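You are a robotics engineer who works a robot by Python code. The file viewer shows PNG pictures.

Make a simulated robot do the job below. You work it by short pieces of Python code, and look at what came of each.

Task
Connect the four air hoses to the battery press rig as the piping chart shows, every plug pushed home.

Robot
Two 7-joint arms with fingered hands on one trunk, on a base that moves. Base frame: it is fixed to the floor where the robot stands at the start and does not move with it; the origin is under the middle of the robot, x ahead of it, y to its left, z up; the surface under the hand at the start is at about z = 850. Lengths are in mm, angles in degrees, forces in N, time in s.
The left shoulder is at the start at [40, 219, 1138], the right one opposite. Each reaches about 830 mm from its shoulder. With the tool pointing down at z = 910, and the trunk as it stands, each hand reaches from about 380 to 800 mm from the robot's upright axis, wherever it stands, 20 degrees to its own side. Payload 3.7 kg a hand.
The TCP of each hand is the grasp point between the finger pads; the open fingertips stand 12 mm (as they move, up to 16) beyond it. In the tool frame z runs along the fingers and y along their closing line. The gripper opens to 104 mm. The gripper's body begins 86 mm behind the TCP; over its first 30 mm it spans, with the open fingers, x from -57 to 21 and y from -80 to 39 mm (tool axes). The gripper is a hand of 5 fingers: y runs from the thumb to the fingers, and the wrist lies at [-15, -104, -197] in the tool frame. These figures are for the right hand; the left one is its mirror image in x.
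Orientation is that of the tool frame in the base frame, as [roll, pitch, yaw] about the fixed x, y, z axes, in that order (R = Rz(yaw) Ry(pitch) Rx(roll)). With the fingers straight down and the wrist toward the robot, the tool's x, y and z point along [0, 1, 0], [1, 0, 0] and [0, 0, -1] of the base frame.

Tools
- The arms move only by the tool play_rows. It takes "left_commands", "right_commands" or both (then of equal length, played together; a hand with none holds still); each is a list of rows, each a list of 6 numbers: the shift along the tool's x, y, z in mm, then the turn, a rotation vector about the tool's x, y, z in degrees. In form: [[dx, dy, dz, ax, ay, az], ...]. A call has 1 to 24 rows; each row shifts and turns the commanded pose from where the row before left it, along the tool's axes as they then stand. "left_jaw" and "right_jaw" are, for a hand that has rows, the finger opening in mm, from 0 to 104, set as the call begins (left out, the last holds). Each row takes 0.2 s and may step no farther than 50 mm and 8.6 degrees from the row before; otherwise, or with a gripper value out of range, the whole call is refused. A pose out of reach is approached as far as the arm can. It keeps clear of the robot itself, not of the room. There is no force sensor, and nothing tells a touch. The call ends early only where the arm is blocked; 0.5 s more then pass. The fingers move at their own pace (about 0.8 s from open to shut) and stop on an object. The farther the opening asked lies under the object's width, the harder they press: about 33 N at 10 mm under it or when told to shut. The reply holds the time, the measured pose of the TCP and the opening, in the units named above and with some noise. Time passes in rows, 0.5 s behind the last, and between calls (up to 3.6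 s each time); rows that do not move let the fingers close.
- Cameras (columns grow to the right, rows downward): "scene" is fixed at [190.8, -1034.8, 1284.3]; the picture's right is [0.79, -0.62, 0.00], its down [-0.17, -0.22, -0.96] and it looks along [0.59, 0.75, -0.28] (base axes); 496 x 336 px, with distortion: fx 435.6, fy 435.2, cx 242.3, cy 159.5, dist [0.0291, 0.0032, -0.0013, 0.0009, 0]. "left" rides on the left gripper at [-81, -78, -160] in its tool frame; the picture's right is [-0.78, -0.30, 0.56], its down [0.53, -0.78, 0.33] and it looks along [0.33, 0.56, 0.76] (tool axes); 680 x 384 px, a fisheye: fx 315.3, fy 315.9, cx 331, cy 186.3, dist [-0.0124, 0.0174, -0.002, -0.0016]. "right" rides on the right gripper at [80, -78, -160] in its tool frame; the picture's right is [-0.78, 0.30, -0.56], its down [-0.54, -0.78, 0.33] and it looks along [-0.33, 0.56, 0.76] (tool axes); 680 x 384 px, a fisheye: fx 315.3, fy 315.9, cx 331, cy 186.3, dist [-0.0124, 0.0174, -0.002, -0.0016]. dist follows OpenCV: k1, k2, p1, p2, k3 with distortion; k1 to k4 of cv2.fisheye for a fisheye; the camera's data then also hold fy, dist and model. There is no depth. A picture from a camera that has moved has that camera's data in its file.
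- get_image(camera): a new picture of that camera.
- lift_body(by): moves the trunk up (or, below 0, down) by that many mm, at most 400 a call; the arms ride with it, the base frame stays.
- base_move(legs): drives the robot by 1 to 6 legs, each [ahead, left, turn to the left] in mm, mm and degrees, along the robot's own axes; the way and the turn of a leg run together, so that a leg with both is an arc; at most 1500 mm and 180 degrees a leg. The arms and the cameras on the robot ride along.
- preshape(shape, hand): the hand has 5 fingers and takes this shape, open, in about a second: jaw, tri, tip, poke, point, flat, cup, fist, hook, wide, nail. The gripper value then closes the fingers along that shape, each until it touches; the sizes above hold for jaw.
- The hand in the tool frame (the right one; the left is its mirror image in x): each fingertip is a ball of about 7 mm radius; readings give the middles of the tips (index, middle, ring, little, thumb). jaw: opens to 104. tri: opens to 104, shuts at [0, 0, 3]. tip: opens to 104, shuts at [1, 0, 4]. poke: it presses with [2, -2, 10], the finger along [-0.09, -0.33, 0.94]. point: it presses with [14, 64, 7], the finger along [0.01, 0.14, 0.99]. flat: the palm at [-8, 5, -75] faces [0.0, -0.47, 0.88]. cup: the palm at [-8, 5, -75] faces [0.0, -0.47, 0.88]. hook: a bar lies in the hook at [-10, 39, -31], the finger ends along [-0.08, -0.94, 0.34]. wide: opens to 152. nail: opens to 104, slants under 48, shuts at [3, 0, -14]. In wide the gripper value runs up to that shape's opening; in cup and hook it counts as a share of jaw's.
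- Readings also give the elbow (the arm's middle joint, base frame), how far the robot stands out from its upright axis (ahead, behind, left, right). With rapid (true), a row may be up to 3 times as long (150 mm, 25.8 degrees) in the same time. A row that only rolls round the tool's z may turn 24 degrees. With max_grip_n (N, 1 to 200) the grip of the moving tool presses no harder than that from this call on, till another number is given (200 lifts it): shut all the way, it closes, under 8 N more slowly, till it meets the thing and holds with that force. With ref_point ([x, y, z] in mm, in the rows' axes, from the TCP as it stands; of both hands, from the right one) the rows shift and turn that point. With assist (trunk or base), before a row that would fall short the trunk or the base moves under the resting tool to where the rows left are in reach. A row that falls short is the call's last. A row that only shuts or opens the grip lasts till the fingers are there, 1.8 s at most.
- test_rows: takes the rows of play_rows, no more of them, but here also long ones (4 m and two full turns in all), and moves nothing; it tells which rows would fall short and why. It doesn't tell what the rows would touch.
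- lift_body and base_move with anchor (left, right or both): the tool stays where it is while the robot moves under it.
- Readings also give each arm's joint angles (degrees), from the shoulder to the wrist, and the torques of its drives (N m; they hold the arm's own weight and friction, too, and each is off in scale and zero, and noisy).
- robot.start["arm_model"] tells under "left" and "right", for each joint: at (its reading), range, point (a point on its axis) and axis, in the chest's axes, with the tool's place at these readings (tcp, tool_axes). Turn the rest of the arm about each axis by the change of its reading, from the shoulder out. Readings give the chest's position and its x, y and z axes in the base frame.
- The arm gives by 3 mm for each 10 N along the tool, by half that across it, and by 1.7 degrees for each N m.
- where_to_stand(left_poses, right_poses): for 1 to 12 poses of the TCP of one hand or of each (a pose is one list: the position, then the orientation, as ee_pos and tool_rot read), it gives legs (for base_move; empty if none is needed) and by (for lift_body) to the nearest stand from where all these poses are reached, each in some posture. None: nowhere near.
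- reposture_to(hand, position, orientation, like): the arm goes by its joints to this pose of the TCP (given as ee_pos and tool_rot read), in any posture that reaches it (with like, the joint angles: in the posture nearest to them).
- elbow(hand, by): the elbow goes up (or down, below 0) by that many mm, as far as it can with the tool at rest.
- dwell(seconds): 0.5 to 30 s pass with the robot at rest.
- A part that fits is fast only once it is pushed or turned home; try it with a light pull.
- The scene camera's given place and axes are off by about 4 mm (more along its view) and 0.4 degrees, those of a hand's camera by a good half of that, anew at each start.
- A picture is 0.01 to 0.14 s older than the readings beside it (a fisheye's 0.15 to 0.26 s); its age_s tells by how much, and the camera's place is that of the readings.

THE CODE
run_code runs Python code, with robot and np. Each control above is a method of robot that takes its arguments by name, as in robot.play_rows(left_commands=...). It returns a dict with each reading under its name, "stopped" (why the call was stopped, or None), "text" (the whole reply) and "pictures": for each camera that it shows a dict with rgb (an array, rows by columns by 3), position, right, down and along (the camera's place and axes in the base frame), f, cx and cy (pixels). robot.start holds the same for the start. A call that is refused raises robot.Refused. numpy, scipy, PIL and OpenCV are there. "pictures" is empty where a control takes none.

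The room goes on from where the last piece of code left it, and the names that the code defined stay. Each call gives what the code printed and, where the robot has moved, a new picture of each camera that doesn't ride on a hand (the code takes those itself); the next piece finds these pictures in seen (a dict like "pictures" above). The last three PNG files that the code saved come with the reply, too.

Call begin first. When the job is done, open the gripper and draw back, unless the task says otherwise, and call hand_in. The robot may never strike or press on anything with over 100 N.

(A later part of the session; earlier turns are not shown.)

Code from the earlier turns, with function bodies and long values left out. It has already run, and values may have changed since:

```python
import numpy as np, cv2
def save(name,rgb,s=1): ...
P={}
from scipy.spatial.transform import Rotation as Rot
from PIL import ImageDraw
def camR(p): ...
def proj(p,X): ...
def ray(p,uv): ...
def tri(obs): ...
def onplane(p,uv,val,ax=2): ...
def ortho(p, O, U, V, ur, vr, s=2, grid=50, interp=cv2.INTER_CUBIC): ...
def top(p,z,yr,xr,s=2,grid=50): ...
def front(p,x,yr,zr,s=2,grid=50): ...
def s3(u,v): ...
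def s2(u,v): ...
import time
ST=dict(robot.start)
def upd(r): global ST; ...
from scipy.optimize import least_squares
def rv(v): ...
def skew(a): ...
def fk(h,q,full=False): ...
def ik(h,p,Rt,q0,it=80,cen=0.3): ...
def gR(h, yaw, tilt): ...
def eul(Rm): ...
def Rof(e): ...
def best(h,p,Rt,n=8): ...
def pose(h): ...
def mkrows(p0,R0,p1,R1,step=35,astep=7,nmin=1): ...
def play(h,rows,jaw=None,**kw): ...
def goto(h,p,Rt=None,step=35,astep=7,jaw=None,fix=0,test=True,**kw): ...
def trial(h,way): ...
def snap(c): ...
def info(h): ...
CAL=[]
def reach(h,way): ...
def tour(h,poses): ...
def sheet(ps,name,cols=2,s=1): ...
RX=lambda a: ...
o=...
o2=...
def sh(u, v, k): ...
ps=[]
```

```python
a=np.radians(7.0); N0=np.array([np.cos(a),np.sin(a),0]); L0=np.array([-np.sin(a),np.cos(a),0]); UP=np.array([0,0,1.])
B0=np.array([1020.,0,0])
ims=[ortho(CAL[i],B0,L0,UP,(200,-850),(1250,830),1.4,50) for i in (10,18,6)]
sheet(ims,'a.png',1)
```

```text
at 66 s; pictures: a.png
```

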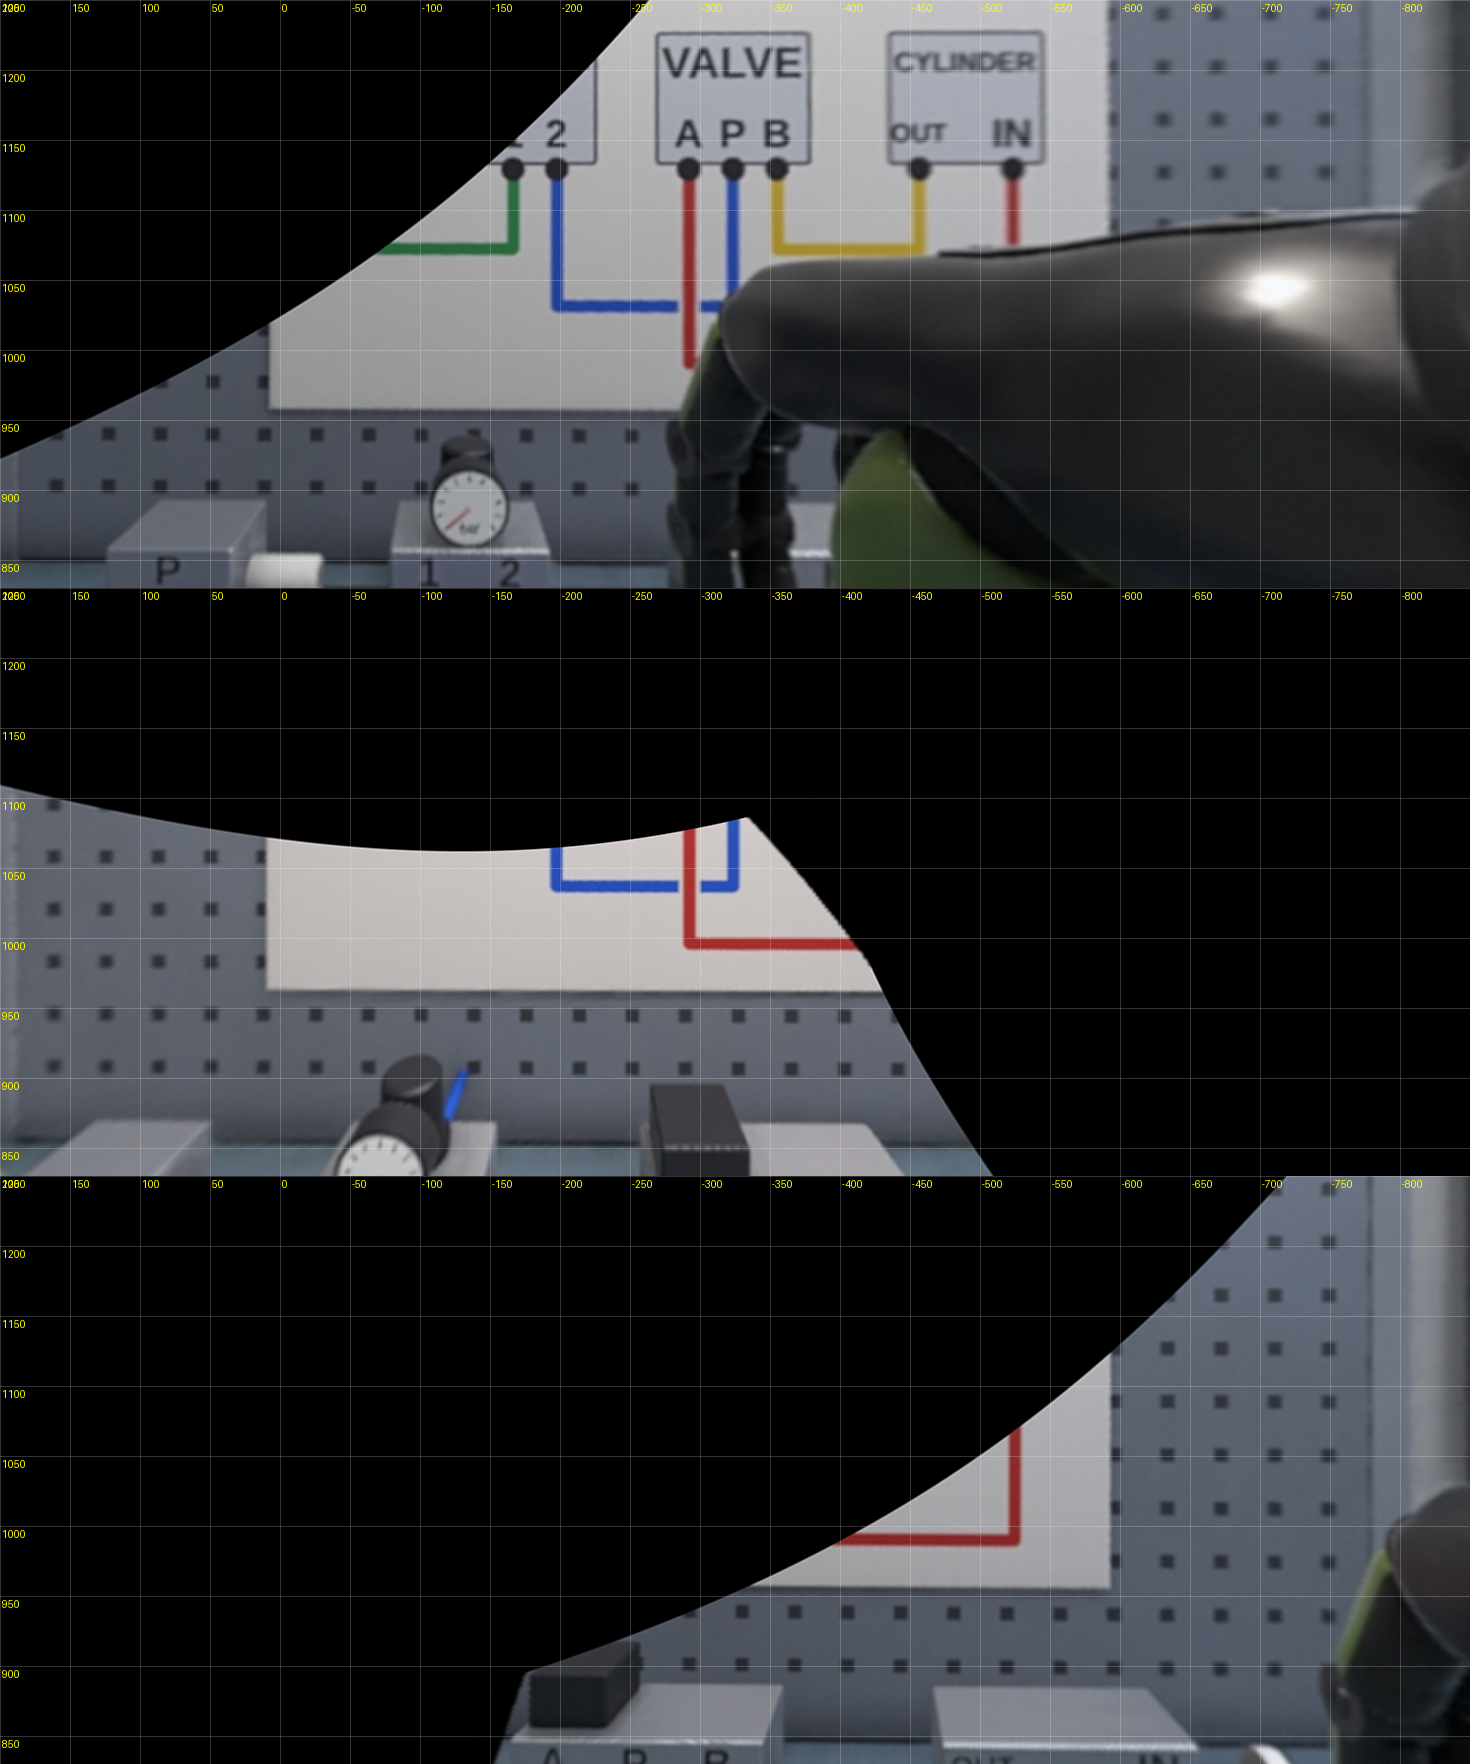

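```python
def patch(p,C,U,V,half,s):
    g=np.arange(-half*s,half*s+1)/s
    X=C+g[None,:,None]*U+g[:,None,None]*V
    m=proj(p,X).astype(np.float32)
    H,W=p['rgb'].shape[:2]
    ok=(m[...,0]>1)&(m[...,0]<W-2)&(m[...,1]>1)&(m[...,1]<H-2)
    return cv2.remap(p['rgb'].astype(np.float32),m[...,0],m[...,1],cv2.INTER_CUBIC),ok
def peak(M):
    j,i=np.unravel_index(np.argmax(M),M.shape)
    if i in(0,M.shape[1]-1) or j in (0,M.shape[0]-1): return None
    dx=(M[j,i-1]-M[j,i+1])/(2*(M[j,i-1]-2*M[j,i]+M[j,i+1])); dy=(M[j-1,i]-M[j+1,i])/(2*(M[j-1,i]-2*M[j,i]+M[j+1,i]))
    return i+dx-(M.shape[1]-1)/2,j+dy-(M.shape[0]-1)/2,M[j,i]
def jac(p,C,U,V):
    q=proj(p,np.array([C,C+U,C+V])); return np.array([q[1]-q[0],q[2]-q[0]]).T
def blurT(T,J,s,sig=0.9):
    Ji=np.linalg.inv(J); Cv=Ji@Ji.T*(sig*s)**2
    k=int(min(30,3*np.sqrt(np.linalg.eigvalsh(Cv).max()))+1); g=np.arange(-k,k+1); G=np.stack(np.meshgrid(g,g),-1)
    K=np.exp(-.5*np.einsum('...i,ij,...j',G,np.linalg.inv(Cv),G)); K/=K.sum()
    return cv2.filter2D(T,-1,K.astype(np.float32),borderType=cv2.BORDER_REPLICATE)
def find_hole(p,C,U,V,srch=9):
    J=jac(p,C,U,V)
    if not np.all(np.abs(J)<10) or np.linalg.svd(J)[1].min()<0.28: return None
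    s=2; g=np.arange(-11*s,11*s+1)/s
    T=(1-np.clip((5.0-np.abs(g))*s+.5,0,1)[None,:]*np.clip((5.0-np.abs(g))*s+.5,0,1)[:,None]).astype(np.float32)
    im,ok=patch(p,C,U,V,11+srch,s)
    if not ok.all(): return None
    M=cv2.matchTemplate(im.mean(2),blurT(T,J,s),cv2.TM_CCOEFF_NORMED); k=peak(M)
    if k is None or k[2]<0.9: return None
    return proj(p,C+k[0]/s*U+k[1]/s*V)
def find_port(p,C,U,V,srch=8,thr=0.6,dbg=False):
    J=jac(p,C,U,V)
    if not np.all(np.abs(J)<10) or np.linalg.svd(J)[1].min()<0.25: return None
    s=4; g=np.arange(-10*s,10*s+1)/s; r=np.hypot(g[None],g[:,None])
    ring=np.clip((RW-np.abs(r-RR))*s+.5,0,1).astype(np.float32); hole=np.clip((RH-r)*s+.5,0,1).astype(np.float32)
    im,ok=patch(p,C,U,V,10+srch,s)
    if not ok.all(): return None
    M1=cv2.matchTemplate(im[...,2]-im[...,0],blurT(ring,J,s,1.1),cv2.TM_CCOEFF_NORMED)
    M2=cv2.matchTemplate(im[...,0],blurT(-hole-0.7*ring,J,s),cv2.TM_CCOEFF_NORMED)
    k=peak((M1+M2)/2)
    if dbg: print(k,peak(M1),peak(M2))
    if k is None or k[2]<thr: return None
    return proj(p,C+k[0]/s*U+k[1]/s*V)
PORT0={'eP':[888.6,2.8,900],'1':[903,-126,900],'2':[907.5,-165,900],'A':[922,-286,900],'P':[927,-325,900],'B':[931.5,-364,900],'OUT':[947,-488.6,899],'IN':[956.5,-572,899]}
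ims=[]
for i,k in ((15,'eP'),(15,'1'),(15,'2'),(6,'OUT'),(6,'B'),(7,'OUT'),(18,'A'),(9,'A')):
    ims.append(ortho(CAL[i],np.array(PORT0[k],float),L0,UP,(18,-18),(18,-18),10,5))
sheet(ims,'a.png',4)
```

```text
at 66 s; pictures: a.png
```

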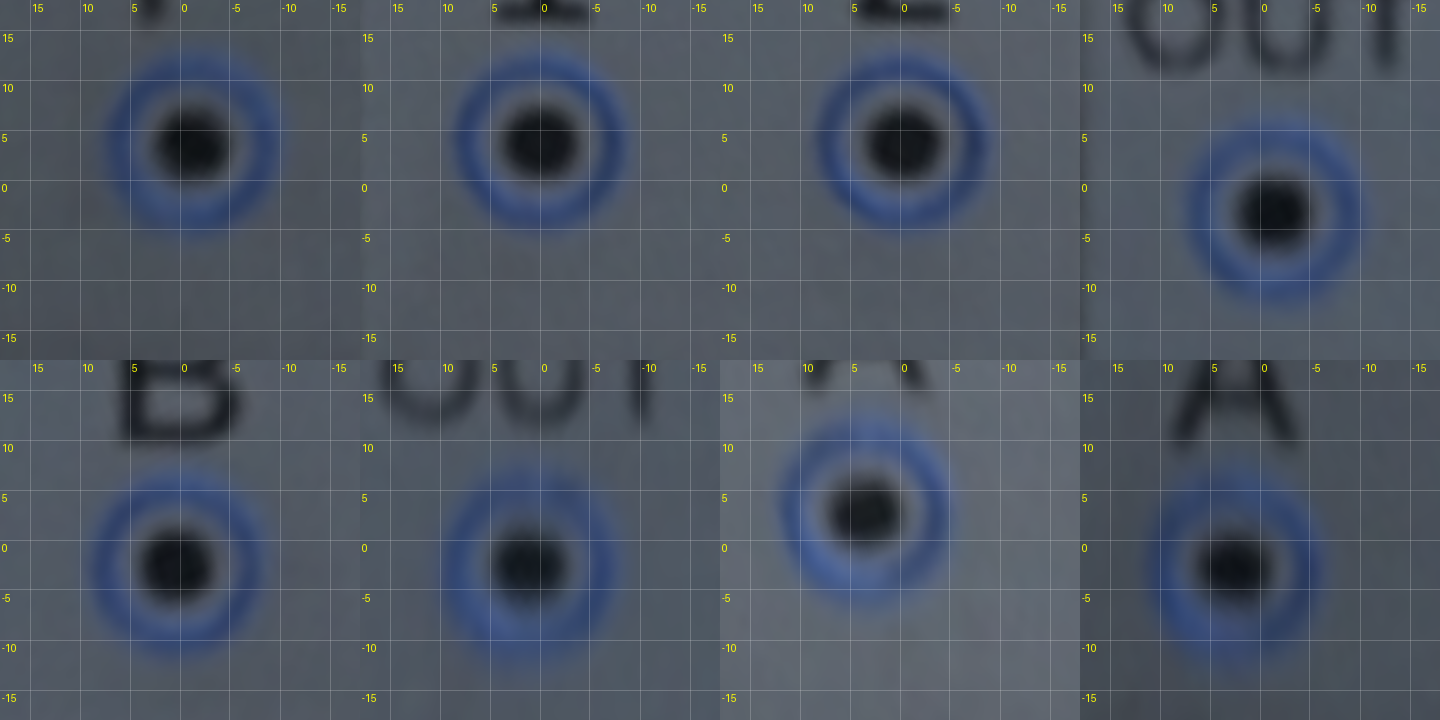

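```python
RR,RW,RH=7.1,1.4,3.9
CAL.append(dict(P['scene'],name='scene'))
def holeX(w,i,j):
    a=np.radians(w[0]); Lx=np.array([-np.sin(a),np.cos(a),0])
    i=np.asarray(i,float); j=np.asarray(j,float)
    return np.array([w[1],0,0])+(w[2]-w[4]*i)[...,None]*Lx+(w[3]+w[5]*j)[...,None]*UP
W=np.array([7.0,1020,162,904,38,38.])
HIJ=[(i,j) for i in range(25) for j in range(12) if not (4<=i<=20 and j>=2)]
def detect(p,W,PORT,srch=9):
    hs=[]; po={}
    for i,j in HIJ:
        u=find_hole(p,holeX(W,i,j),L0,UP,srch)
        if u is not None: hs.append((i,j,*u))
    for k,X in PORT.items():
        u=find_port(p,np.array(X,float),L0,UP,srch,0.7)
        if u is not None: po[k]=u
    return np.array(hs).reshape(-1,4),po
for n,p in enumerate(CAL):
    p['h'],p['po']=detect(p,W,PORT0,10)
    print(n,p['name'],len(p['h']),list(p['po']))
```

```text
0 left 26 ['eP', '1', '2']
1 right 30 ['eP', '1', '2', 'A', 'P', 'B', 'OUT']
2 left 18 []
3 left 19 ['eP', '1', '2']
4 right 56 ['1', '2', 'A', 'P', 'B']
5 right 45 ['2', 'A', 'P', 'B']
6 right 44 ['A', 'P', 'B', 'OUT', 'IN']
7 right 28 ['P', 'B', 'OUT', 'IN']
8 right 31 ['P', 'B', 'OUT', 'IN']
9 right 30 ['1', '2', 'A', 'P', 'B', 'OUT', 'IN']
10 right 24 ['eP', '1', '2']
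11 right 18 ['eP', '1']
12 right 20 ['eP', '1', '2', 'A', 'P']
13 right 64 ['A', 'P', 'B', 'OUT']
14 left 34 ['eP', '1', '2']
15 left 36 ['eP', '1', '2']
16 left 28 ['eP', '1', '2']
17 left 32 ['eP', '1', '2']
18 left 41 ['1', '2', 'A', 'P', 'B']
19 left 21 ['1', '2', 'A', 'P', 'B']
20 left 6 ['eP']
21 scene 0 []
at 66 s; pictures: none, as the robot has not moved
```

```python
def orth(M):
    u,_,vt=np.linalg.svd(M); return u@vt
def withpose(p,C,Rc):
    q=dict(p); q['position']=C; q['right'],q['down'],q['along']=Rc; return q
NOM={}
for h in ('left','right'):
    ps=[p for p in CAL if p['name']==h]
    NOM[h]=(np.mean([p['R'].T@(p['position']-p['tcp']) for p in ps],0),orth(np.mean([camR(p)@p['R'] for p in ps],0)))
    print(h,NOM[h][0],np.std([p['R'].T@(p['position']-p['tcp']) for p in ps],0))
KEYS=list(PORT0)
def BA(views,mode,sp=0.8,sr=0.1):
    nv=len(views)
    def unpack(x):
        return x[:6],x[6:30].reshape(8,3),{'left':x[30:36],'right':x[36:42]},x[42:].reshape(nv,6)
    def prior(p,he):
        t,Rn=NOM[p['name']]; e=he[p['name']]
        if mode=='tcp': Rt,T=p['R'],p['tcp']
        else:
            Rt=orth(camR(p)).T@Rn; T=p['position']-Rt@t
        return T,Rt,t+e[:3],rv(np.radians(e[3:]))@Rn
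    def res(x,parts=False):
        w,po,he,dv=unpack(x); out=[]; per=[]
        for p,d in zip(views,dv):
            T,Rt,t,Rn=prior(p,he); T=T+d[:3]; Rt=rv(np.radians(d[3:]))@Rt
            q=withpose(p,T+Rt@t,Rn@Rt.T)
            e1=(proj(q,holeX(w,p['h'][:,0],p['h'][:,1]))-p['h'][:,2:]).ravel() if len(p['h']) else np.zeros(0)
            e2=np.array([proj(q,po[KEYS.index(k)])-u for k,u in p['po'].items()]).ravel()
            out+=[e1/0.25,e2/0.2,d[:3]/sp,d[3:]/sr]; per.append((e1,e2,d))
        for h in he: out+=[he[h][:3]/3,he[h][3:]/0.5]
        return per if parts else np.concatenate(out)
    x0=np.r_[W,np.array([PORT0[k] for k in KEYS]).ravel(),np.zeros(12+6*nv)]
    s=least_squares(res,x0,loss='soft_l1',x_scale='jac',max_nfev=40)
    w,po,he,dv=unpack(s.x); per=res(s.x,True)
    print(mode,'cost',s.cost,'W',np.round(w,2).tolist()); print({h:np.round(he[h],2).tolist() for h in he})
    print('dv std',np.round(dv.std(0),2).tolist(),'px',np.median(np.abs(np.concatenate([a for a,b,c in per]))),np.median(np.abs(np.concatenate([b for a,b,c in per]))))
    return w,po,he,dv,per
views=[p for p in CAL if p['name']!='scene']
t0=time.time()
res_t=BA(views,'tcp'); res_c=BA(views,'cam'); print(time.time()-t0)
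print(np.c_[res_t[1],res_c[1]])
for a,b in zip(res_t[3],res_c[3]): print(np.round(a,2).tolist(),np.round(b,2).tolist())
```

```text
left [ -80.3  -77.7 -160.3] [1.1 0.6 0.5]
right [  81.7  -78.  -160.2] [1.5 1.4 0.8]
tcp cost 73.32762904876964 W [6.48, 1024.48, 164.35, 903.66, 37.97, 37.97]
{'left': [-0.22, -0.45, 2.13, 0.11, -0.11, -0.18], 'right': [-1.27, -0.27, -2.44, -0.27, -0.13, -0.05]}
dv std [0.71, 0.55, 0.57, 0.07, 0.05, 0.05] px 0.034694238042064285 0.04284535013563584
cam cost 77.81207097187382 W [6.45, 1024.1, 164.58, 903.15, 37.92, 37.92]
{'left': [0.2, -0.34, 2.91, 0.1, -0.11, -0.18], 'right': [-0.7, -0.25, -1.53, -0.27, -0.15, -0.07]}
dv std [0.91, 0.88, 0.48, 0.05, 0.05, 0.06] px 0.03504156001507397 0.03552630860193062
57.44162940979004
[[ 891.4    3.5  898.8  891.     4.   898.3]
 [ 905.8 -125.7  899.   905.5 -125.   898.4]
 [ 910.3 -165.4  898.9  910.  -164.7  898.4]
 [ 923.8 -284.6  899.   923.4 -283.7  898.5]
 [ 928.3 -324.3  899.1  927.9 -323.4  898.5]
 [ 932.8 -364.   899.1  932.3 -363.1  898.5]
 [ 947.3 -491.2  899.   946.8 -490.1  898.4]
 [ 956.5 -574.4  899.3  956.  -573.3  898.7]]
[0.33, -0.34, -0.24, -0.07, 0.07, 0.04] [0.8, -0.09, -0.53, 0.1, 0.1, -0.03]
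[1.8, -0.67, -0.66, 0.01, 0.18, -0.02] [2.07, -0.41, -0.05, -0.01, 0.04, -0.01]
[-1.16, 0.51, 0.37, -0.0, -0.0, 0.01] [-1.1, 0.03, 0.18, -0.02, 0.02, -0.04]
[0.98, 0.07, -0.42, 0.04, 0.02, -0.0] [1.87, -0.25, -0.21, -0.03, -0.01, 0.02]
[1.19, -0.05, 0.26, -0.01, 0.07, 0.03] [0.49, -0.61, -0.96, 0.07, 0.18, 0.06]
[-0.24, -0.49, 0.22, -0.02, 0.07, 0.03] [-1.01, -1.52, -0.37, 0.01, 0.1, 0.05]
[-0.57, -0.33, 0.01, 0.01, 0.04, 0.02] [-0.33, 0.5, 0.04, -0.1, 0.03, 0.05]
[-0.04, -0.07, 0.41, -0.04, 0.0, 0.04] [1.23, -0.16, -0.32, 0.02, 0.0, -0.01]
[0.43, 0.55, 0.07, 0.05, -0.04, -0.04] [-0.47, -1.0, 0.39, 0.01, 0.02, -0.09]
[-0.4, 0.31, -0.55, -0.05, 0.0, -0.11] [0.67, 2.0, 1.06, -0.04, -0.03, -0.04]
[0.11, 1.9, 1.34, -0.03, 0.03, 0.06] [-1.55, -0.6, -0.09, -0.03, 0.01, 0.0]
[-0.38, -0.18, -0.21, 0.15, -0.01, -0.04] [-0.4, -1.52, -0.13, 0.04, -0.0, -0.03]
[-0.52, -0.07, -0.44, 0.18, 0.01, -0.0] [0.33, 0.51, 0.09, 0.12, -0.02, -0.01]
[0.07, -0.06, 0.62, -0.04, -0.08, -0.09] [-0.06, 0.71, 0.49, 0.0, -0.04, -0.13]
[0.58, -0.46, 1.29, 0.13, -0.0, 0.13] [-0.9, -0.55, 0.93, 0.01, 0.01, 0.11]
[-0.01, 0.38, 0.6, 0.05, 0.02, -0.02] [-0.35, 0.71, 0.1, 0.0, 0.04, 0.07]
[0.4, -0.07, -0.61, 0.02, -0.05, -0.0] [-0.34, 0.27, -0.91, -0.01, -0.02, 0.0]
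[-0.31, -0.33, -0.49, 0.1, -0.02, -0.01] [0.55, -0.2, -0.05, 0.08, -0.01, -0.03]
[-1.27, 0.25, -0.56, -0.05, 0.01, -0.02] [0.27, 0.28, 0.33, 0.05, -0.05, -0.06]
[-0.38, 0.7, -0.22, 0.0, -0.03, 0.01] [-0.5, 1.69, -0.12, -0.01, 0.03, -0.01]
[0.15, -0.38, 0.16, -0.03, -0.02, -0.03] [0.11, 0.82, 0.2, 0.03, -0.03, 0.07]
at 66 s; pictures: none, as the robot has not moved
```

```python
W=res_t[0].copy(); PORT={k:res_t[1][i].copy() for i,k in enumerate(KEYS)}
HE={}
for h in NOM:
    e=(res_t[2][h]*2+res_c[2][h])/3
    HE[h]=(NOM[h][0]+e[:3],rv(np.radians(e[3:]))@NOM[h][1]); print(h,HE[h][0])
a=np.radians(W[0]); YAW=W[0]; N0=np.array([np.cos(a),np.sin(a),0]); L0=np.array([-np.sin(a),np.cos(a),0])
FR=np.array([N0,L0,UP])
for k in KEYS: print(k,np.round(FR@PORT[k],2).tolist())
def locate(p,verbose=False,srch=7):
    h=p['name']; t,Rn=HE[h]
    Rt2=orth(camR(p)).T@NOM[h][1]; T2=p['position']-Rt2@NOM[h][0]
    T0=(p['tcp']+T2)/2; R0=orth(p['R']+Rt2)
    if np.linalg.norm(T2-p['tcp'])>6: print('stale reading?',T2-p['tcp'])
    def cam(d):
        Rt=rv(np.radians(d[3:]))@R0; T=T0+d[:3]
        q=withpose(p,T+Rt@t,Rn@Rt.T); q['tcp']=T; q['R']=Rt; return q
    hs,po=detect(cam(np.zeros(6)),W,PORT,srch)
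    X=np.vstack([holeX(W,hs[:,0],hs[:,1]).reshape(-1,3)]+[PORT[k][None] for k in po]); U=np.vstack([hs[:,2:]]+[po[k][None] for k in po])
    def res(d): return np.r_[((proj(cam(d),X)-U)/0.12).ravel() if len(X) else [],d[:3]/0.8,d[3:]/0.08]
    s=least_squares(res,np.zeros(6),loss='cauchy' if len(X)<4 else 'soft_l1')
    s=least_squares(res,s.x,loss='cauchy',f_scale=2)
    q=cam(s.x); q['read']=(p['tcp'],p['R']); q['n']=(len(hs),list(po)); q['raw']=p
    if verbose: print(h,'loc',len(hs),list(po),'d',np.round(s.x,2).tolist(),'med px',np.round(np.median(np.abs(proj(q,X)-U)),3) if len(X) else None)
    return q
LC=[locate(p) for p in views]
ims=[]
for i,c,yaw in ((12,(607,-401),165),(11,(629,-337),165),(6,(755,-507),-92),(19,(609,66),150),(19,(554,21),142),(11,(524,-134),155)):
    y=np.radians(yaw); d=np.array([np.cos(y),np.sin(y),0])
    ims.append(ortho(LC[i],[c[0],c[1],857.5],d,np.cross(UP,d),(-40,40),(22,-22),10,5))
sheet(ims,'a.png',2)
```

```text
left [ -80.4  -78.1 -158. ]
right [  80.6  -78.2 -162.3]
eP [886.08, -97.09, 898.79]
1 [885.84, -227.13, 898.96]
2 [885.85, -267.1, 898.92]
A [885.81, -387.05, 899.04]
P [885.78, -427.01, 899.08]
B [885.72, -466.99, 899.1]
OUT [885.81, -594.95, 898.97]
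IN [885.56, -678.74, 899.34]
at 66 s; pictures: a.png
```

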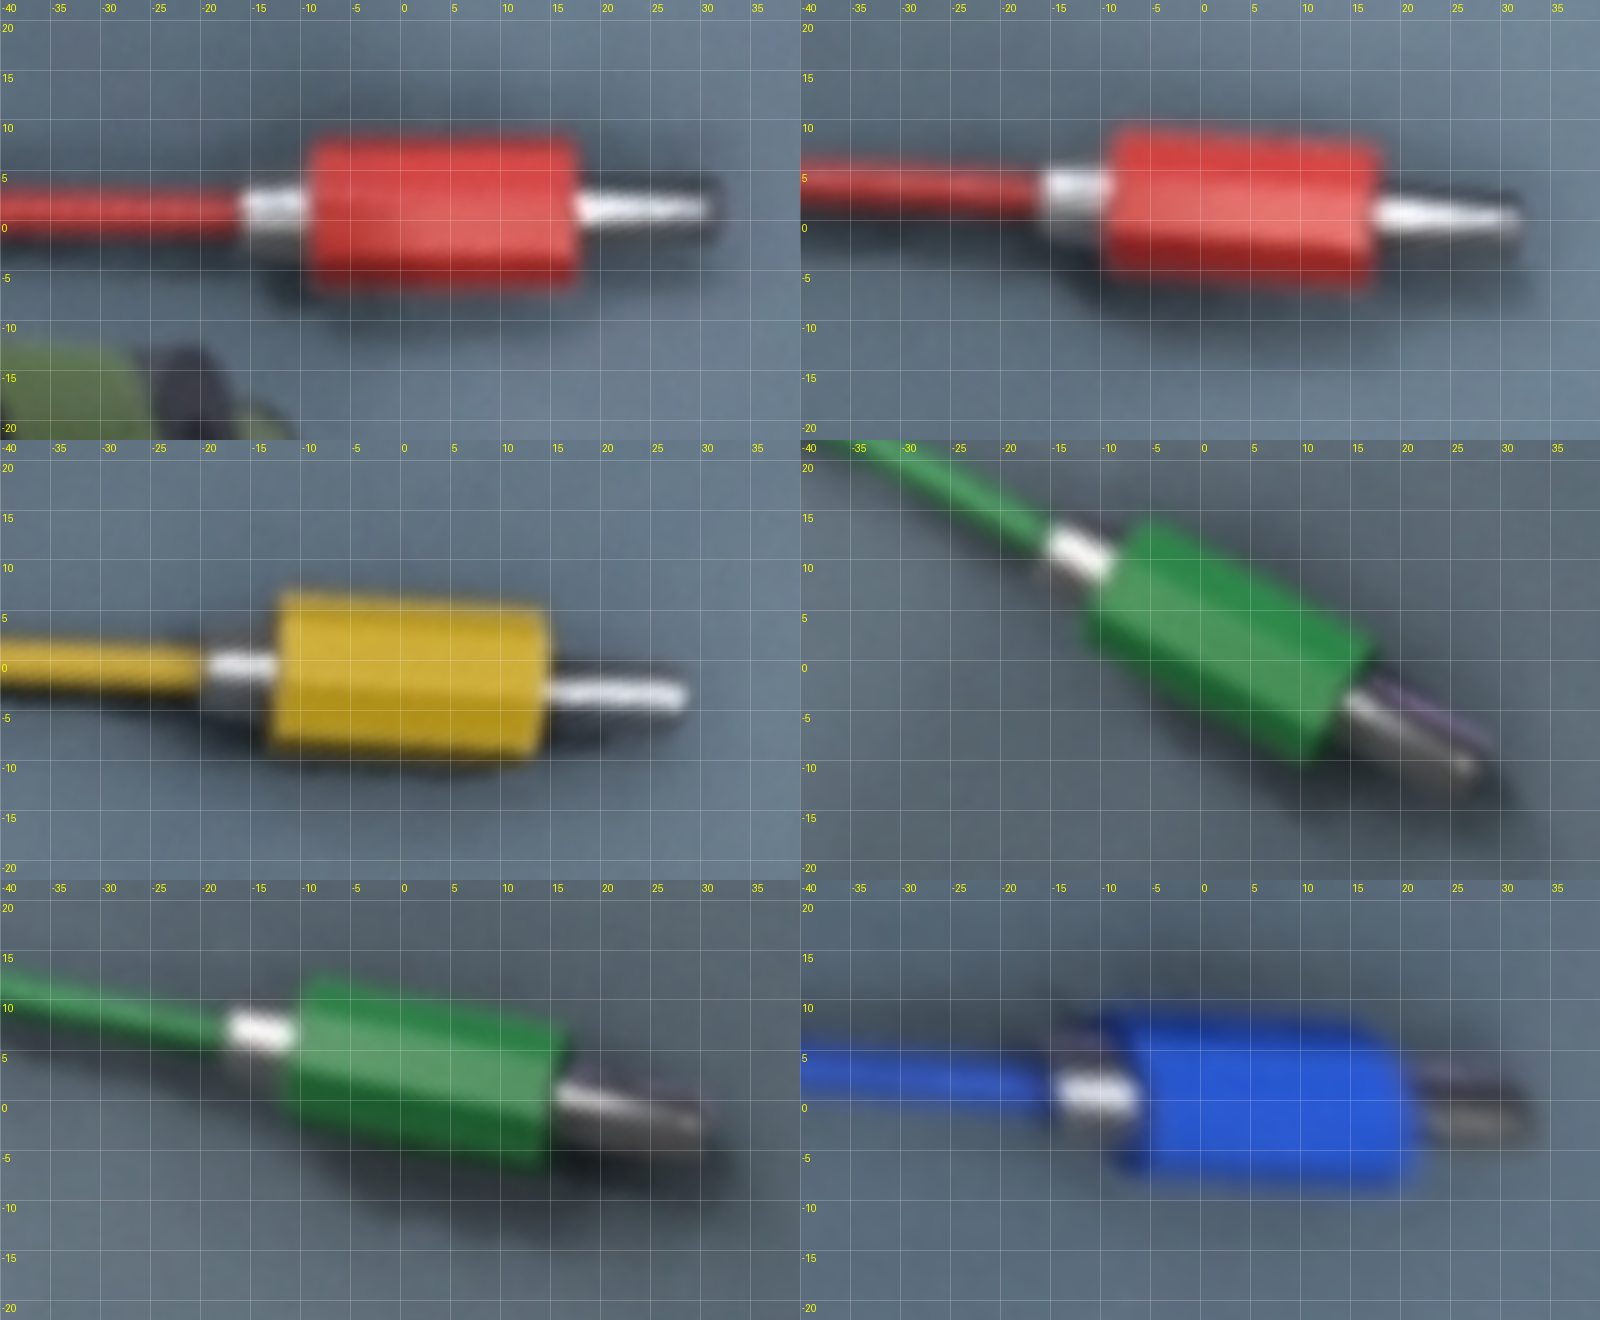

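```python
from scipy.special import ndtr
from scipy.ndimage import gaussian_filter, binary_dilation
CW={'red':np.array([1,-.6,-.25]),'green':np.array([-.6,1,-.45]),'blue':np.array([-.65,-.45,1]),'yellow':np.array([.6,.5,-1.])}
PL=dict(af=13.,ln=26.,nose=15.)
def plugR(yaw,pitch,roll): return Rot.from_euler('ZYX',[yaw,-pitch,roll],degrees=True).as_matrix()
def prism(c,Rp,r,x0,x1,n=6):
    t=np.arange(n)*2*np.pi/n
    ring=np.stack([0*t,r*np.cos(t),r*np.sin(t)],1)
    return (ring+[x0,0,0])@Rp.T+c,(ring+[x1,0,0])@Rp.T+c
def faces(c,Rp,af,ln):
    A,B=prism(c,Rp,af/np.sqrt(3),-ln/2,ln/2)
    return [np.array([A[i],A[(i+1)%6],B[(i+1)%6],B[i]]) for i in range(6)]+[A[::-1],B]
def cover(uv,gx,gy,sg):
    ar=np.sum(uv[:,0]*np.roll(uv[:,1],-1)-uv[:,1]*np.roll(uv[:,0],-1))
    out=1
    for a,b in zip(uv,np.roll(uv,-1,0)):
        e=(b-a)/(np.linalg.norm(b-a)+1e-9)
        out=out*np.clip(.5+np.sign(ar)*(e[0]*(gy-a[1])-e[1]*(gx-a[0]))/sg,0,1)
    return out
def prep(p,col,c,Rp,occ,margin=4,extra=None):
    V=np.vstack(prism(c,Rp,PL['af']/np.sqrt(3),-PL['ln']/2,PL['ln']/2)); uv=proj(p,V)
    H,Wd=p['rgb'].shape[:2]
    u0,v0=np.maximum(np.floor(uv.min(0)-margin-4).astype(int),0); u1,v1=np.minimum(np.ceil(uv.max(0)+margin+4).astype(int),[Wd,H])
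    if u1-u0<8 or v1-v0<8: return None
    im=p['rgb'][v0:v1,u0:u1].astype(float); ch=im@CW[col]
    m=np.zeros(ch.shape,np.uint8); cv2.fillConvexPoly(m,cv2.convexHull(np.round(uv-[u0,v0]).astype(np.int32)),1)
    m=binary_dilation(m,cv2.getStructuringElement(cv2.MORPH_ELLIPSE,(2*margin+1,2*margin+1)))
    if occ:
        dark=(im.max(2)<occ)&(ch<0.22*np.percentile(ch[m],95))
        m&=~binary_dilation(dark,iterations=2)
    if extra is not None: m&=~extra[v0:v1,u0:u1]
    gx,gy=np.meshgrid(u0+(np.arange((u1-u0)*2)-.5)/2,v0+(np.arange((v1-v0)*2)-.5)/2)
    return dict(p=p,ch=ch,m=m,gx=gx,gy=gy)
def vres(D,c,Rp,af,ln,sig=1.15):
    p=D['p']; cols=[]
    for F in faces(c,Rp,af,ln):
        n=np.cross(F[1]-F[0],F[2]-F[1]); cen=F.mean(0)
        n*=np.sign(n@(cen-c))
        if n@(p['position']-cen)<=0: continue
        cv=gaussian_filter(cover(proj(p,F),D['gx'],D['gy'],.5),sig*2)
        cv=cv.reshape(cv.shape[0]//2,2,-1,2).mean((1,3)); cols.append(cv[D['m']])
    A=np.array(cols).T; y=D['ch'][D['m']]; k=A.shape[1]
    sc=np.percentile(y,90)
    Af=np.c_[A,np.ones(len(y))]
    Rg=np.c_[(np.eye(k)-1/k)*0.7,np.zeros(k)]
    co=np.linalg.lstsq(np.vstack([Af,Rg]),np.r_[y,np.zeros(k)],rcond=None)[0]
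    return (Af@co-y)/sc/0.06
def fitplug(ps,col,x0,occ=0,dims=False,prior=None,rounds=2,extra=None):
    x=np.array(list(x0)+([PL['af'],PL['ln']] if dims else []),float)
    for rd in range(rounds):
        Ds=[prep(p,col,x[:3],plugR(*x[3:6]),occ,6 if rd==0 and rounds>1 else 3,None if extra is None else extra[i]) for i,p in enumerate(ps)]; Ds=[d for d in Ds if d]
        def res(x):
            af,ln=x[6:] if dims else (PL['af'],PL['ln'])
            o=[vres(D,x[:3],plugR(*x[3:6]),af,ln) for D in Ds]
            if prior: o.append(prior(x))
            return np.concatenate(o)
        def J(x):
            st=[.1,.1,.1,.3,.3,2]+[.1,.1]; r0=res(x)
            return np.array([(res(x+np.eye(len(x))[i]*st[i])-res(x-np.eye(len(x))[i]*st[i]))/(2*st[i]) for i in range(len(x))]).T
        s=least_squares(res,x,jac=J,loss='soft_l1',max_nfev=14,x_scale=[1,1,1,3,3,10,1,1][:len(x)]); x=s.x
    return x,np.sqrt(np.mean(s.fun**2))
def overlay(p,x,half=26,size=500,extra=[]):
    c=np.array(x[:3]); Rp=plugR(*x[3:6]); cc=c+Rp[:,0]*4
    w=(cc-p['position']); w/=np.linalg.norm(w); U=Rp[:,0]-w*(w@Rp[:,0]); U/=np.linalg.norm(U); V=np.cross(w,U)
    s=size/(2*half*1.4)
    im=ortho(p,cc,U,V,(-half*1.4,half*1.4),(-half,half),s,0); dr=ImageDraw.Draw(im,'RGBA')
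    def to(X):
        d=X-p['position']; t=((cc-p['position'])@w)/(d@w); Y=p['position']+d*t[:,None]-cc
        return np.c_[(Y@U+half*1.4)*s,(Y@V+half)*s]
    h=PL['ln']/2
    for r,a,b,n in ((PL['af']/np.sqrt(3),-h,h,6),(3.5,h,h+PL['nose'],16),(4.3,-h-7,-h,16)):
        q=cv2.convexHull(to(np.vstack(prism(c,Rp,r,a,b,n))).astype(np.float32))[:,0]
        dr.line([tuple(t) for t in q]+[tuple(q[0])],fill=(255,255,255,140))
    for X in extra:
        q=to(np.array([X],float))[0]; dr.ellipse([q[0]-3,q[1]-3,q[0]+3,q[1]+3],outline=(255,0,255,255))
    return im
INIT={'g1':('green',[608,69,857,120,0,0],[19,3,20,11]),'g2':('green',[550,23,857,132,0,0],[19,3,20,11]),
'b1':('blue',[560,-82,857,155,0,0],[19,3,11,13]),'b2':('blue',[519,-131,857,153,0,0],[19,3,11,13]),
'r1':('red',[625,-337,857,162,0,0],[11,5,4,13]),'r2':('red',[603,-401,857,165,0,0],[12,4,13]),
'y1':('yellow',[688,-508,857,-92,0,0],[4,1,2]),'y2':('yellow',[754,-508,857,-94,0,0],[6,5])}
PLUG={}; ims=[]
t0=time.time()
for k,(col,x0,vs) in INIT.items():
    x,e=fitplug([LC[i] for i in vs],col,x0,dims=True,rounds=3); PLUG[k]=x
    print(k,np.round(x,1),round(e,2)); ims.append(overlay(LC[vs[0]],x,size=400))
print(time.time()-t0)
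sheet(ims,'a.png',4)
```

```text
g1 [605.8  66.  857.4 121.4   1.3   6.3  13.   25.4] 0.91
g2 [550.5  20.9 858.9 130.1   0.9  49.6  12.4  25.2] 1.15
b1 [558.3 -82.4 859.1 153.8  -0.5  13.2  12.8  24.3] 0.9
b2 [ 519.5 -133.7  859.3  152.5    0.8   24.    12.9   24.1] 1.04
r1 [ 623.8 -337.4  862.2  161.4    2.    -0.5   12.3   25.6] 0.89
r2 [ 602.  -401.3  861.6  165.5    4.5   -2.5   12.5   25.5] 0.79
y1 [ 685.5 -504.6  859.1  -93.7   -4.6    4.3   12.7   23.2] 1.21
y2 [ 752.8 -507.3  859.1  -95.1   -0.8   -0.6   12.5   25.8] 0.84
50.95151996612549
at 66 s; pictures: a.png
```

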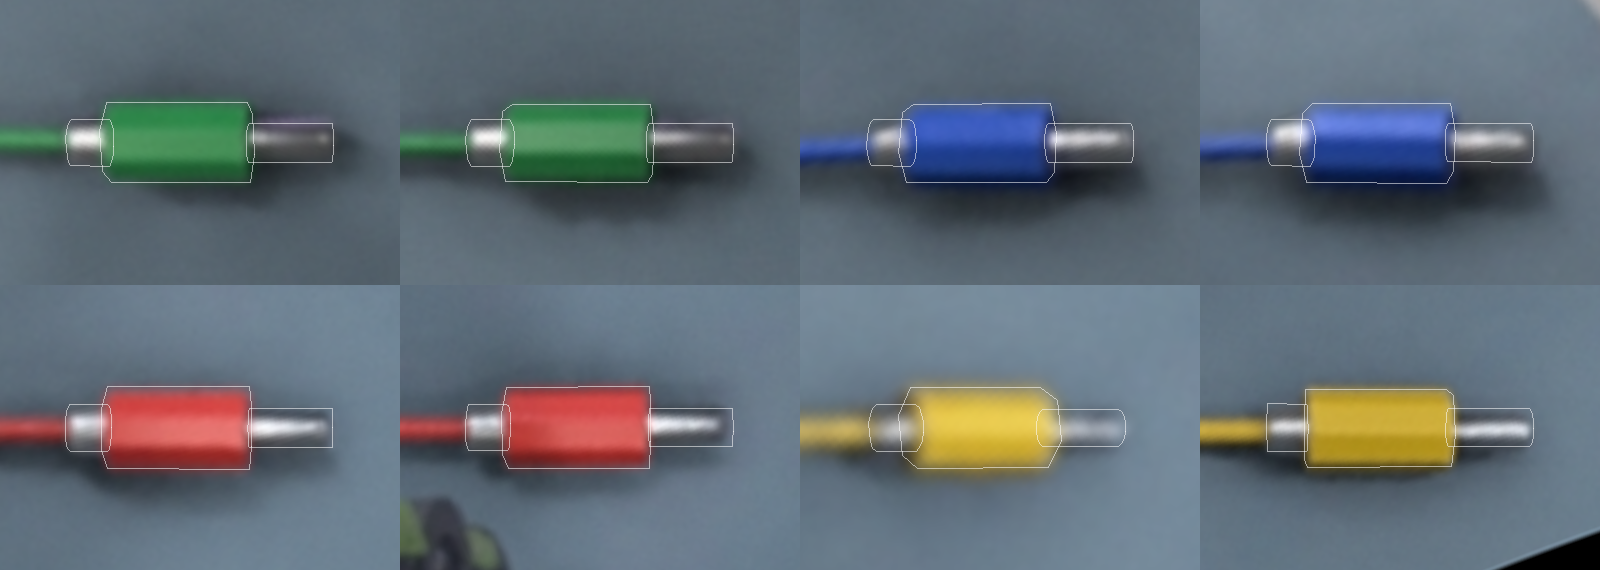

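```python
def sweep(vs,col,c,half=20):
    out=[]
    zs=np.arange(848,868,.5)
    for z in zs:
        ims=[]
        for i in vs:
            im,ok=patch(LC[i],np.array([c[0],c[1],z]),np.array([1.,0,0]),np.array([0,1.,0]),half,1)
            a=gaussian_filter(im@CW[col],1.5); a-=a.mean(); ims.append(a.ravel()/np.linalg.norm(a))
        ims=np.array(ims); out.append((ims@ims.T).mean())
    return zs[np.argmax(out)],round(max(out),3)
print(sweep([19,11,3,20],'green',(640,15)),sweep([19,11,3,20],'green',(585,-20)),sweep([19,11,12,3],'blue',(600,-175)),sweep([5,4,19],'yellow',(740,-245)),sweep([5,6,19],'red',(850,-410)))
for k,vs in (('r1',[11,5,4,13,19,0,2]),('r2',[12,4,13,0,2]),('b1',[19,11,12,3]),('g1',[19,11,12,3,20]),('g2',[19,11,12,3,20])):
    x,e=fitplug([LC[i] for i in vs],INIT[k][0],PLUG[k][:6],rounds=1); print(k,x,e)
for u,v in ((917,473),(846,583)): print(onplane(LC[17],sh(u,v,3),850))
print(onplane(LC[17],sh(968,612,3),0),onplane(LC[2],s2(1085,730),850))
```

```text
(np.float64(856.0), np.float64(0.984)) (np.float64(856.5), np.float64(0.974)) (np.float64(854.5), np.float64(0.985)) (np.float64(854.0), np.float64(0.977)) (np.float64(854.0), np.float64(0.957))
r1 [ 623.8 -337.1  860.6  161.4    1.     5. ] 1.1110084032373415
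r2 [ 601.9 -401.   860.8  165.5    4.4    2. ] 0.9689221159423972
b1 [558.1 -82.3 858.6 153.9  -0.   12.8] 1.0203030150136492
g1 [605.7  66.1 857.2 121.5   1.3   5.8] 1.108499759311706
g2 [550.4  20.9 858.  130.3   0.8  45.8] 1.3053444116437773
[105.7 928.4 850. ]
[197.1 355.6 850. ]
[-105.8 1250.9    0. ] [306.2 320.4 850. ]
at 66 s; pictures: none, as the robot has not moved
```

```python
TZ=852.
def chest(b,zc=1137): 
    Rb=rv([0,0,np.radians(b[2])]); return np.array([b[0],b[1],zc])+Rb@[3,0,0],Rb
def marg(h,b,p,Rt,q0=None,zc=1137):
    c,Rb=chest(b,zc)
    bestv=(-99,None)
    for q00 in ([q0] if q0 is not None else [[90,40,-85,80,90,-80,0],[90,20,-85,70,40,-85,130]]):
        q,e,m=ik(h,Rb.T@(np.array(p)-c),Rb.T@Rt,q00,50)
        if e<2 and q[5]<0 and m>bestv[0]: bestv=(m,q)
    return bestv
def show(h,b,items,tilt,zc=1137):
    s=''
    for nm in items:
        if nm in PLUG: p,Rt=PLUG[nm][:3],gR(h,PLUG[nm][3],tilt)
        else: p,Rt=PORT[nm]-N0*17,gR(h,YAW,tilt)
        m,q=marg(h,b,p,Rt,zc=zc); s+=' | %s %d %s'%(nm,m,None if q is None else np.round(q).astype(int).tolist())
    print(h,b,tilt,s)
for b in ((220,-100,20),(220,-100,35),(230,-130,45)):
    show('right',b,['g1','g2','1','eP'],25)
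for b in ((200,-200,6),(200,-130,6),(200,-250,6)):
    show('left',b,['g1','g2','1','eP'],25)
for b in ((200,-100,6),(220,-100,20)):
    show('right',b,['b1','b2','P','2'],25)
for b in ((200,-130,6),(220,-200,6)):
    show('right',b,['r1','r2','IN','A'],25)
for b in ((220,-200,6),(250,-330,6)):
    show('right',b,['y1','y2','OUT','B'],25)
for b in ((260,-600,6),(260,-500,-15)):
    show('left',b,['y1','y2','OUT','B'],25)
```

```text
right (220, -100, 20) 25  | g1 23 [63, 34, -82, 120, 35, -63, 87] | g2 11 [60, 42, -83, 132, 36, -61, 82] | 1 8 [83, 24, -92, 71, 48, -106, 156] | eP 9 [82, -1, -87, 42, 43, -106, 151]
right (220, -100, 35) 25  | g1 11 [63, 53, -85, 132, 29, -64, 100] | g2 0 [59, 60, -87, 143, 26, -61, 96] | 1 5 [84, 49, -93, 89, 52, -110, 164] | eP 5 [87, 26, -97, 69, 58, -110, 167]
right (230, -130, 45) 25  | g1 7 [60, 59, -83, 137, 25, -69, 108] | g2 -99 None | 1 1 [83, 60, -93, 97, 55, -113, 170] | eP -99 None
left (200, -200, 6) 25  | g1 8 [89, 24, -112, 64, 123, -107, -109] | g2 15 [86, 31, -104, 82, 124, -100, -88] | 1 -99 None | eP 20 [81, -2, -82, 36, 35, -94, 136]
left (200, -130, 6) 25  | g1 9 [87, 17, -108, 63, 125, -106, -101] | g2 17 [83, 23, -100, 80, 125, -98, -81] | 1 -99 None | eP 0 [82, -22, -77, 8, 29, -87, 132]
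left (200, -250, 6) 25  | g1 6 [90, 29, -114, 62, 121, -108, -115] | g2 13 [88, 37, -107, 81, 124, -101, -94] | 1 -99 None | eP 21 [80, 6, -81, 43, 34, -94, 135]
right (200, -100, 6) 25  | b1 29 [74, 45, -91, 114, 91, -42, 13] | b2 18 [72, 57, -92, 126, 89, -41, 14] | P 23 [78, 26, -80, 59, 35, -91, 131] | 2 18 [80, 3, -83, 46, 36, -97, 138]
right (220, -100, 20) 25  | b1 14 [70, 65, -91, 130, 79, -37, 27] | b2 4 [65, 78, -91, 140, 76, -35, 25] | P 16 [76, 53, -81, 85, 40, -98, 141] | 2 9 [83, 31, -90, 76, 46, -106, 154]
right (200, -130, 6) 25  | r1 42 [62, 65, -72, 93, 121, -70, -41] | r2 38 [62, 72, -73, 91, 126, -76, -53] | IN 36 [79, 38, -77, 38, 40, -67, 107] | A 20 [79, 17, -81, 55, 35, -94, 134]
right (220, -200, 6) 25  | r1 42 [65, 61, -76, 102, 116, -62, -29] | r2 42 [55, 69, -66, 102, 119, -70, -40] | IN 36 [77, 40, -77, 56, 36, -79, 119] | A 16 [80, 8, -83, 53, 37, -98, 140]
right (220, -200, 6) 25  | y1 6 [94, 36, -120, 70, 111, -109, -132] | y2 0 [88, 22, -118, 37, 107, -115, -150] | OUT 27 [77, 34, -78, 62, 35, -87, 127] | B 18 [79, 20, -82, 61, 36, -96, 136]
right (250, -330, 6) 25  | y1 9 [93, 24, -116, 74, 120, -106, -115] | y2 2 [89, 14, -117, 47, 118, -113, -130] | OUT 16 [79, 22, -84, 66, 37, -98, 139] | B 13 [81, 2, -86, 51, 39, -101, 144]
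left (260, -600, 6) 25  | y1 21 [68, 48, -87, 123, 40, -54, 85] | y2 36 [72, 41, -87, 107, 50, -47, 74] | OUT -99 None | B 16 [80, 8, -83, 51, 36, -98, 139]
left (260, -500, -15) 25  | y1 9 [61, 54, -84, 134, 26, -70, 107] | y2 22 [66, 53, -84, 121, 35, -60, 98] | OUT 7 [83, 3, -89, 42, 47, -107, 155] | B 6 [85, 29, -95, 73, 53, -108, 161]
at 66 s; pictures: none, as the robot has not moved
```

```python
def base_to(x,y,hd):
    b=ST['robot x, y, heading']; a=np.radians(b[2]); dx,dy=x-b[0],y-b[1]
    ah,lf=dx*np.cos(a)+dy*np.sin(a),-dx*np.sin(a)+dy*np.cos(a)
    legs=[]
    if np.hypot(ah,lf)>3: legs.append([float(ah),float(lf),0])
    if abs(hd-b[2])>0.7: legs.append([0,0,float(hd-b[2])])
    r=upd(robot.base_move(legs=legs)); print('base',r['robot x, y, heading'],r['stopped'],r['stands out'])
upd(robot.preshape(shape='tip',hand='right'))
play('right',[[0]*6]*3,jaw=32); print(ST['right_fingertips'])
goto('left',[600,230,1080],gR('left',-84,0))
base_to(215,-95,17); info('left'); info('right')
TILT=25
def tipmid(h):
    f=np.array(ST[h+'_fingertips']); return (f[0]+f[4])/2
x=PLUG['g1']; Rg=gR('right',x[3],TILT)
print(trial('right',[([620,-100,1020],gR('right',110,15)),(x[:3]+[0,0,60],Rg),(x[:3],Rg),(x[:3]+[0,0,100],Rg),([750,-80,960],gR('right',50,TILT)),(PORT['1']-N0*60,gR('right',YAW,TILT)),(PORT['1']-N0*15,gR('right',YAW,TILT))]))
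```

```text
[[-0.3, 22.6, 4.5], [-9.0, -2.7, -47.3], [-24.7, -6.6, -55.0], [-37.6, -8.0, -62.1], [-0.3, -23.9, 2.9]]
base [218.2, -89.0, 17.3] None [497.0, 360.0, 582.0, 603.0]
left pos [560.9, 336.5, 1079.8] rot [-179.8, -0.3, 107.1] w 14.4 q [117.9, 71.8, -94.3, 116.8, 81.4, -80.0, 45.7] elbow [204.1, 444.7, 1188.7]
right pos [650.4, -308.3, 1080.1] rot [179.9, 0.2, 107.1] w 31.7 q [113.0, 90.2, -78.7, 133.5, 87.9, -87.9, 43.3] elbow [425.9, -587.6, 1148.9]
every row is in reach
right fingertips at the last pose, as now bent (base frame): [[895.0, -150.0, 896.0], [863.0, -128.0, 938.0], [844.0, -126.0, 939.0], [830.0, -127.0, 940.0], [889.0, -104.0, 897.0]]
at 73 s; pictures: scene
```

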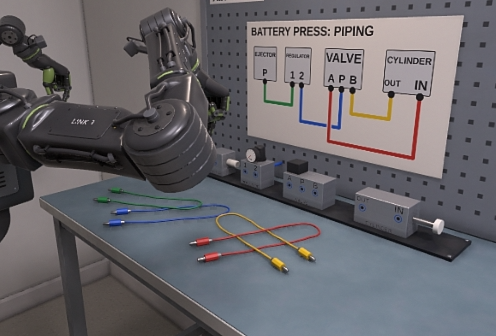

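```python
def grasp_pose(h,x,back=2.5,zc=859.6,tilt=None):
    Rg=gR(h,x[3],TILT if tilt is None else tilt); d=plugR(x[3],0,0)[:,0]
    c=np.array([x[0],x[1],zc])-d*back
    return c-Rg@np.array([0,-0.6,3.8]),Rg
def look(h,target,Rt,intool):
    return np.array(target)-Rt@np.array(intool,float),Rt
def see(h,v=True,dw=0.5):
    if dw: upd(robot.dwell(seconds=dw))
    return locate(snap(h),v)
pg,Rg=grasp_pose('right',PLUG['g1'])
goto('right',[620,-100,1020],gR('right',110,15))
goto('right',pg+[0,0,30],Rg); info('right')
pl,Rl=look('left',PLUG['g1'][:3],gR('left',-160,0)@RX(-20),[-60,110,60]); print(pl,trial('left',[(pl,Rl)]))
q=see('right'); save('a.png',q['rgb'],2)
```

```text
goto off right [ 2.   3.5 -0.8] 0.2 time_s: 76.9
left_ee_pos: [560.5, 339.8, 1080.1]
left_tool_rot: [-179.8, -0.2, 107.1]
left_grip_width: 14.4
left_shape: tip
left_fingertips: [[-1.1, 14.8, 4.7], [8.5, -4.3, -47.2], [25.2, -7.1, -54.7], [36.3, -7.6, -60.4], [0.1, -16.1, 3.0]]
left_joint angles: [117.1, 72.0, -93.4, 117.1, 81.1, -80.2
right pos [610.5, 66.3, 892.2] rot [179.9, -25.2, 121.5] w 31.7 q [80.4, 33.6, -94.8, 120.5, 42.5, -56.4, 94.3] elbow [626.6, -362.1, 1094.4]
[619.8 202.9 876.1] every row is in reach
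left fingertips at the last pose, as now bent (base frame): [[625.0, 186.0, 877.0], [622.0, 222.0, 919.0], [635.0, 233.0, 925.0], [644.0, 239.0, 931.0], [615.0, 214.0, 868.0]]
right loc 16 ['eP', '1', '2'] d [-0.77, -0.16, 0.56, 0.12, -0.11, -0.07] med px 0.031
at 77 s; pictures: scene, a.png
```

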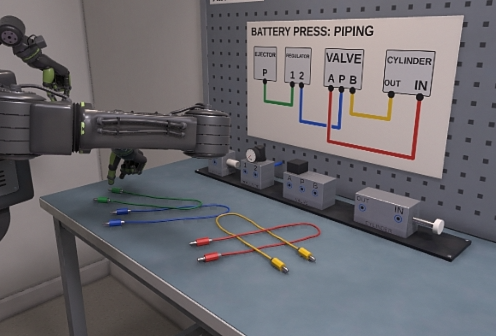

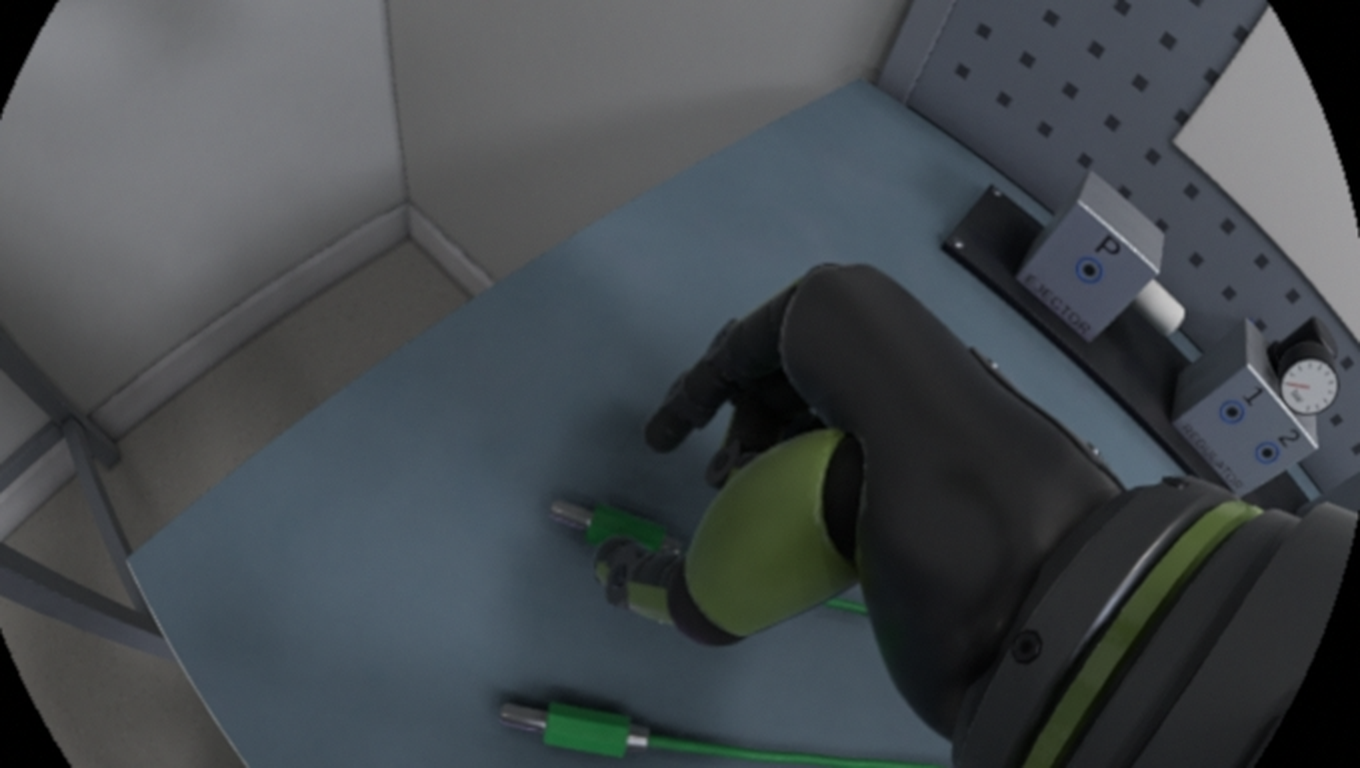

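```python
qr=q
pl,Rl=look('left',PLUG['g1'][:3],gR('left',-160,0)@RX(-20),[-60,100,85]); print(pl,reach('left',[(pl,Rl)]))
goto('left',pl,Rl); info('left')
ql=see('left'); qr=see('right',dw=0); save('a.png',ql['rgb'],2)
for k in ('g1','g2'):
    x,e=fitplug([ql,qr,LC[19]],'green',PLUG[k][:6],occ=60,rounds=1); print(k,x,e); PLUG[k]=x
print(qr['tcp'],pg)
```

```text
[620.1 202.1 903.1] (True, 'every row is in reach')
left pos [619.9, 201.8, 902.9] rot [160.0, -0.2, 19.9] w 14.4 q [78.8, 56.9, -89.0, 91.3, 138.6, -54.1, -75.4] elbow [293.4, 427.3, 1099.3]
left loc 30 ['1', '2'] d [-1.76, -0.13, 0.13, -0.05, -0.01, 0.14] med px 0.059
right loc 16 ['eP', '1', '2'] d [-0.75, 0.08, 0.52, 0.11, -0.12, -0.08] med px 0.036
g1 [605.9  65.5 856.4 120.   -7.6   7.4] 1.405964148249629
g2 [550.4  21.2 858.8 129.    3.8  55.9] 1.733368536347965
[610.   66.2 891.9] [608.5  62.8 863. ]
at 82 s; pictures: scene, a.png
```

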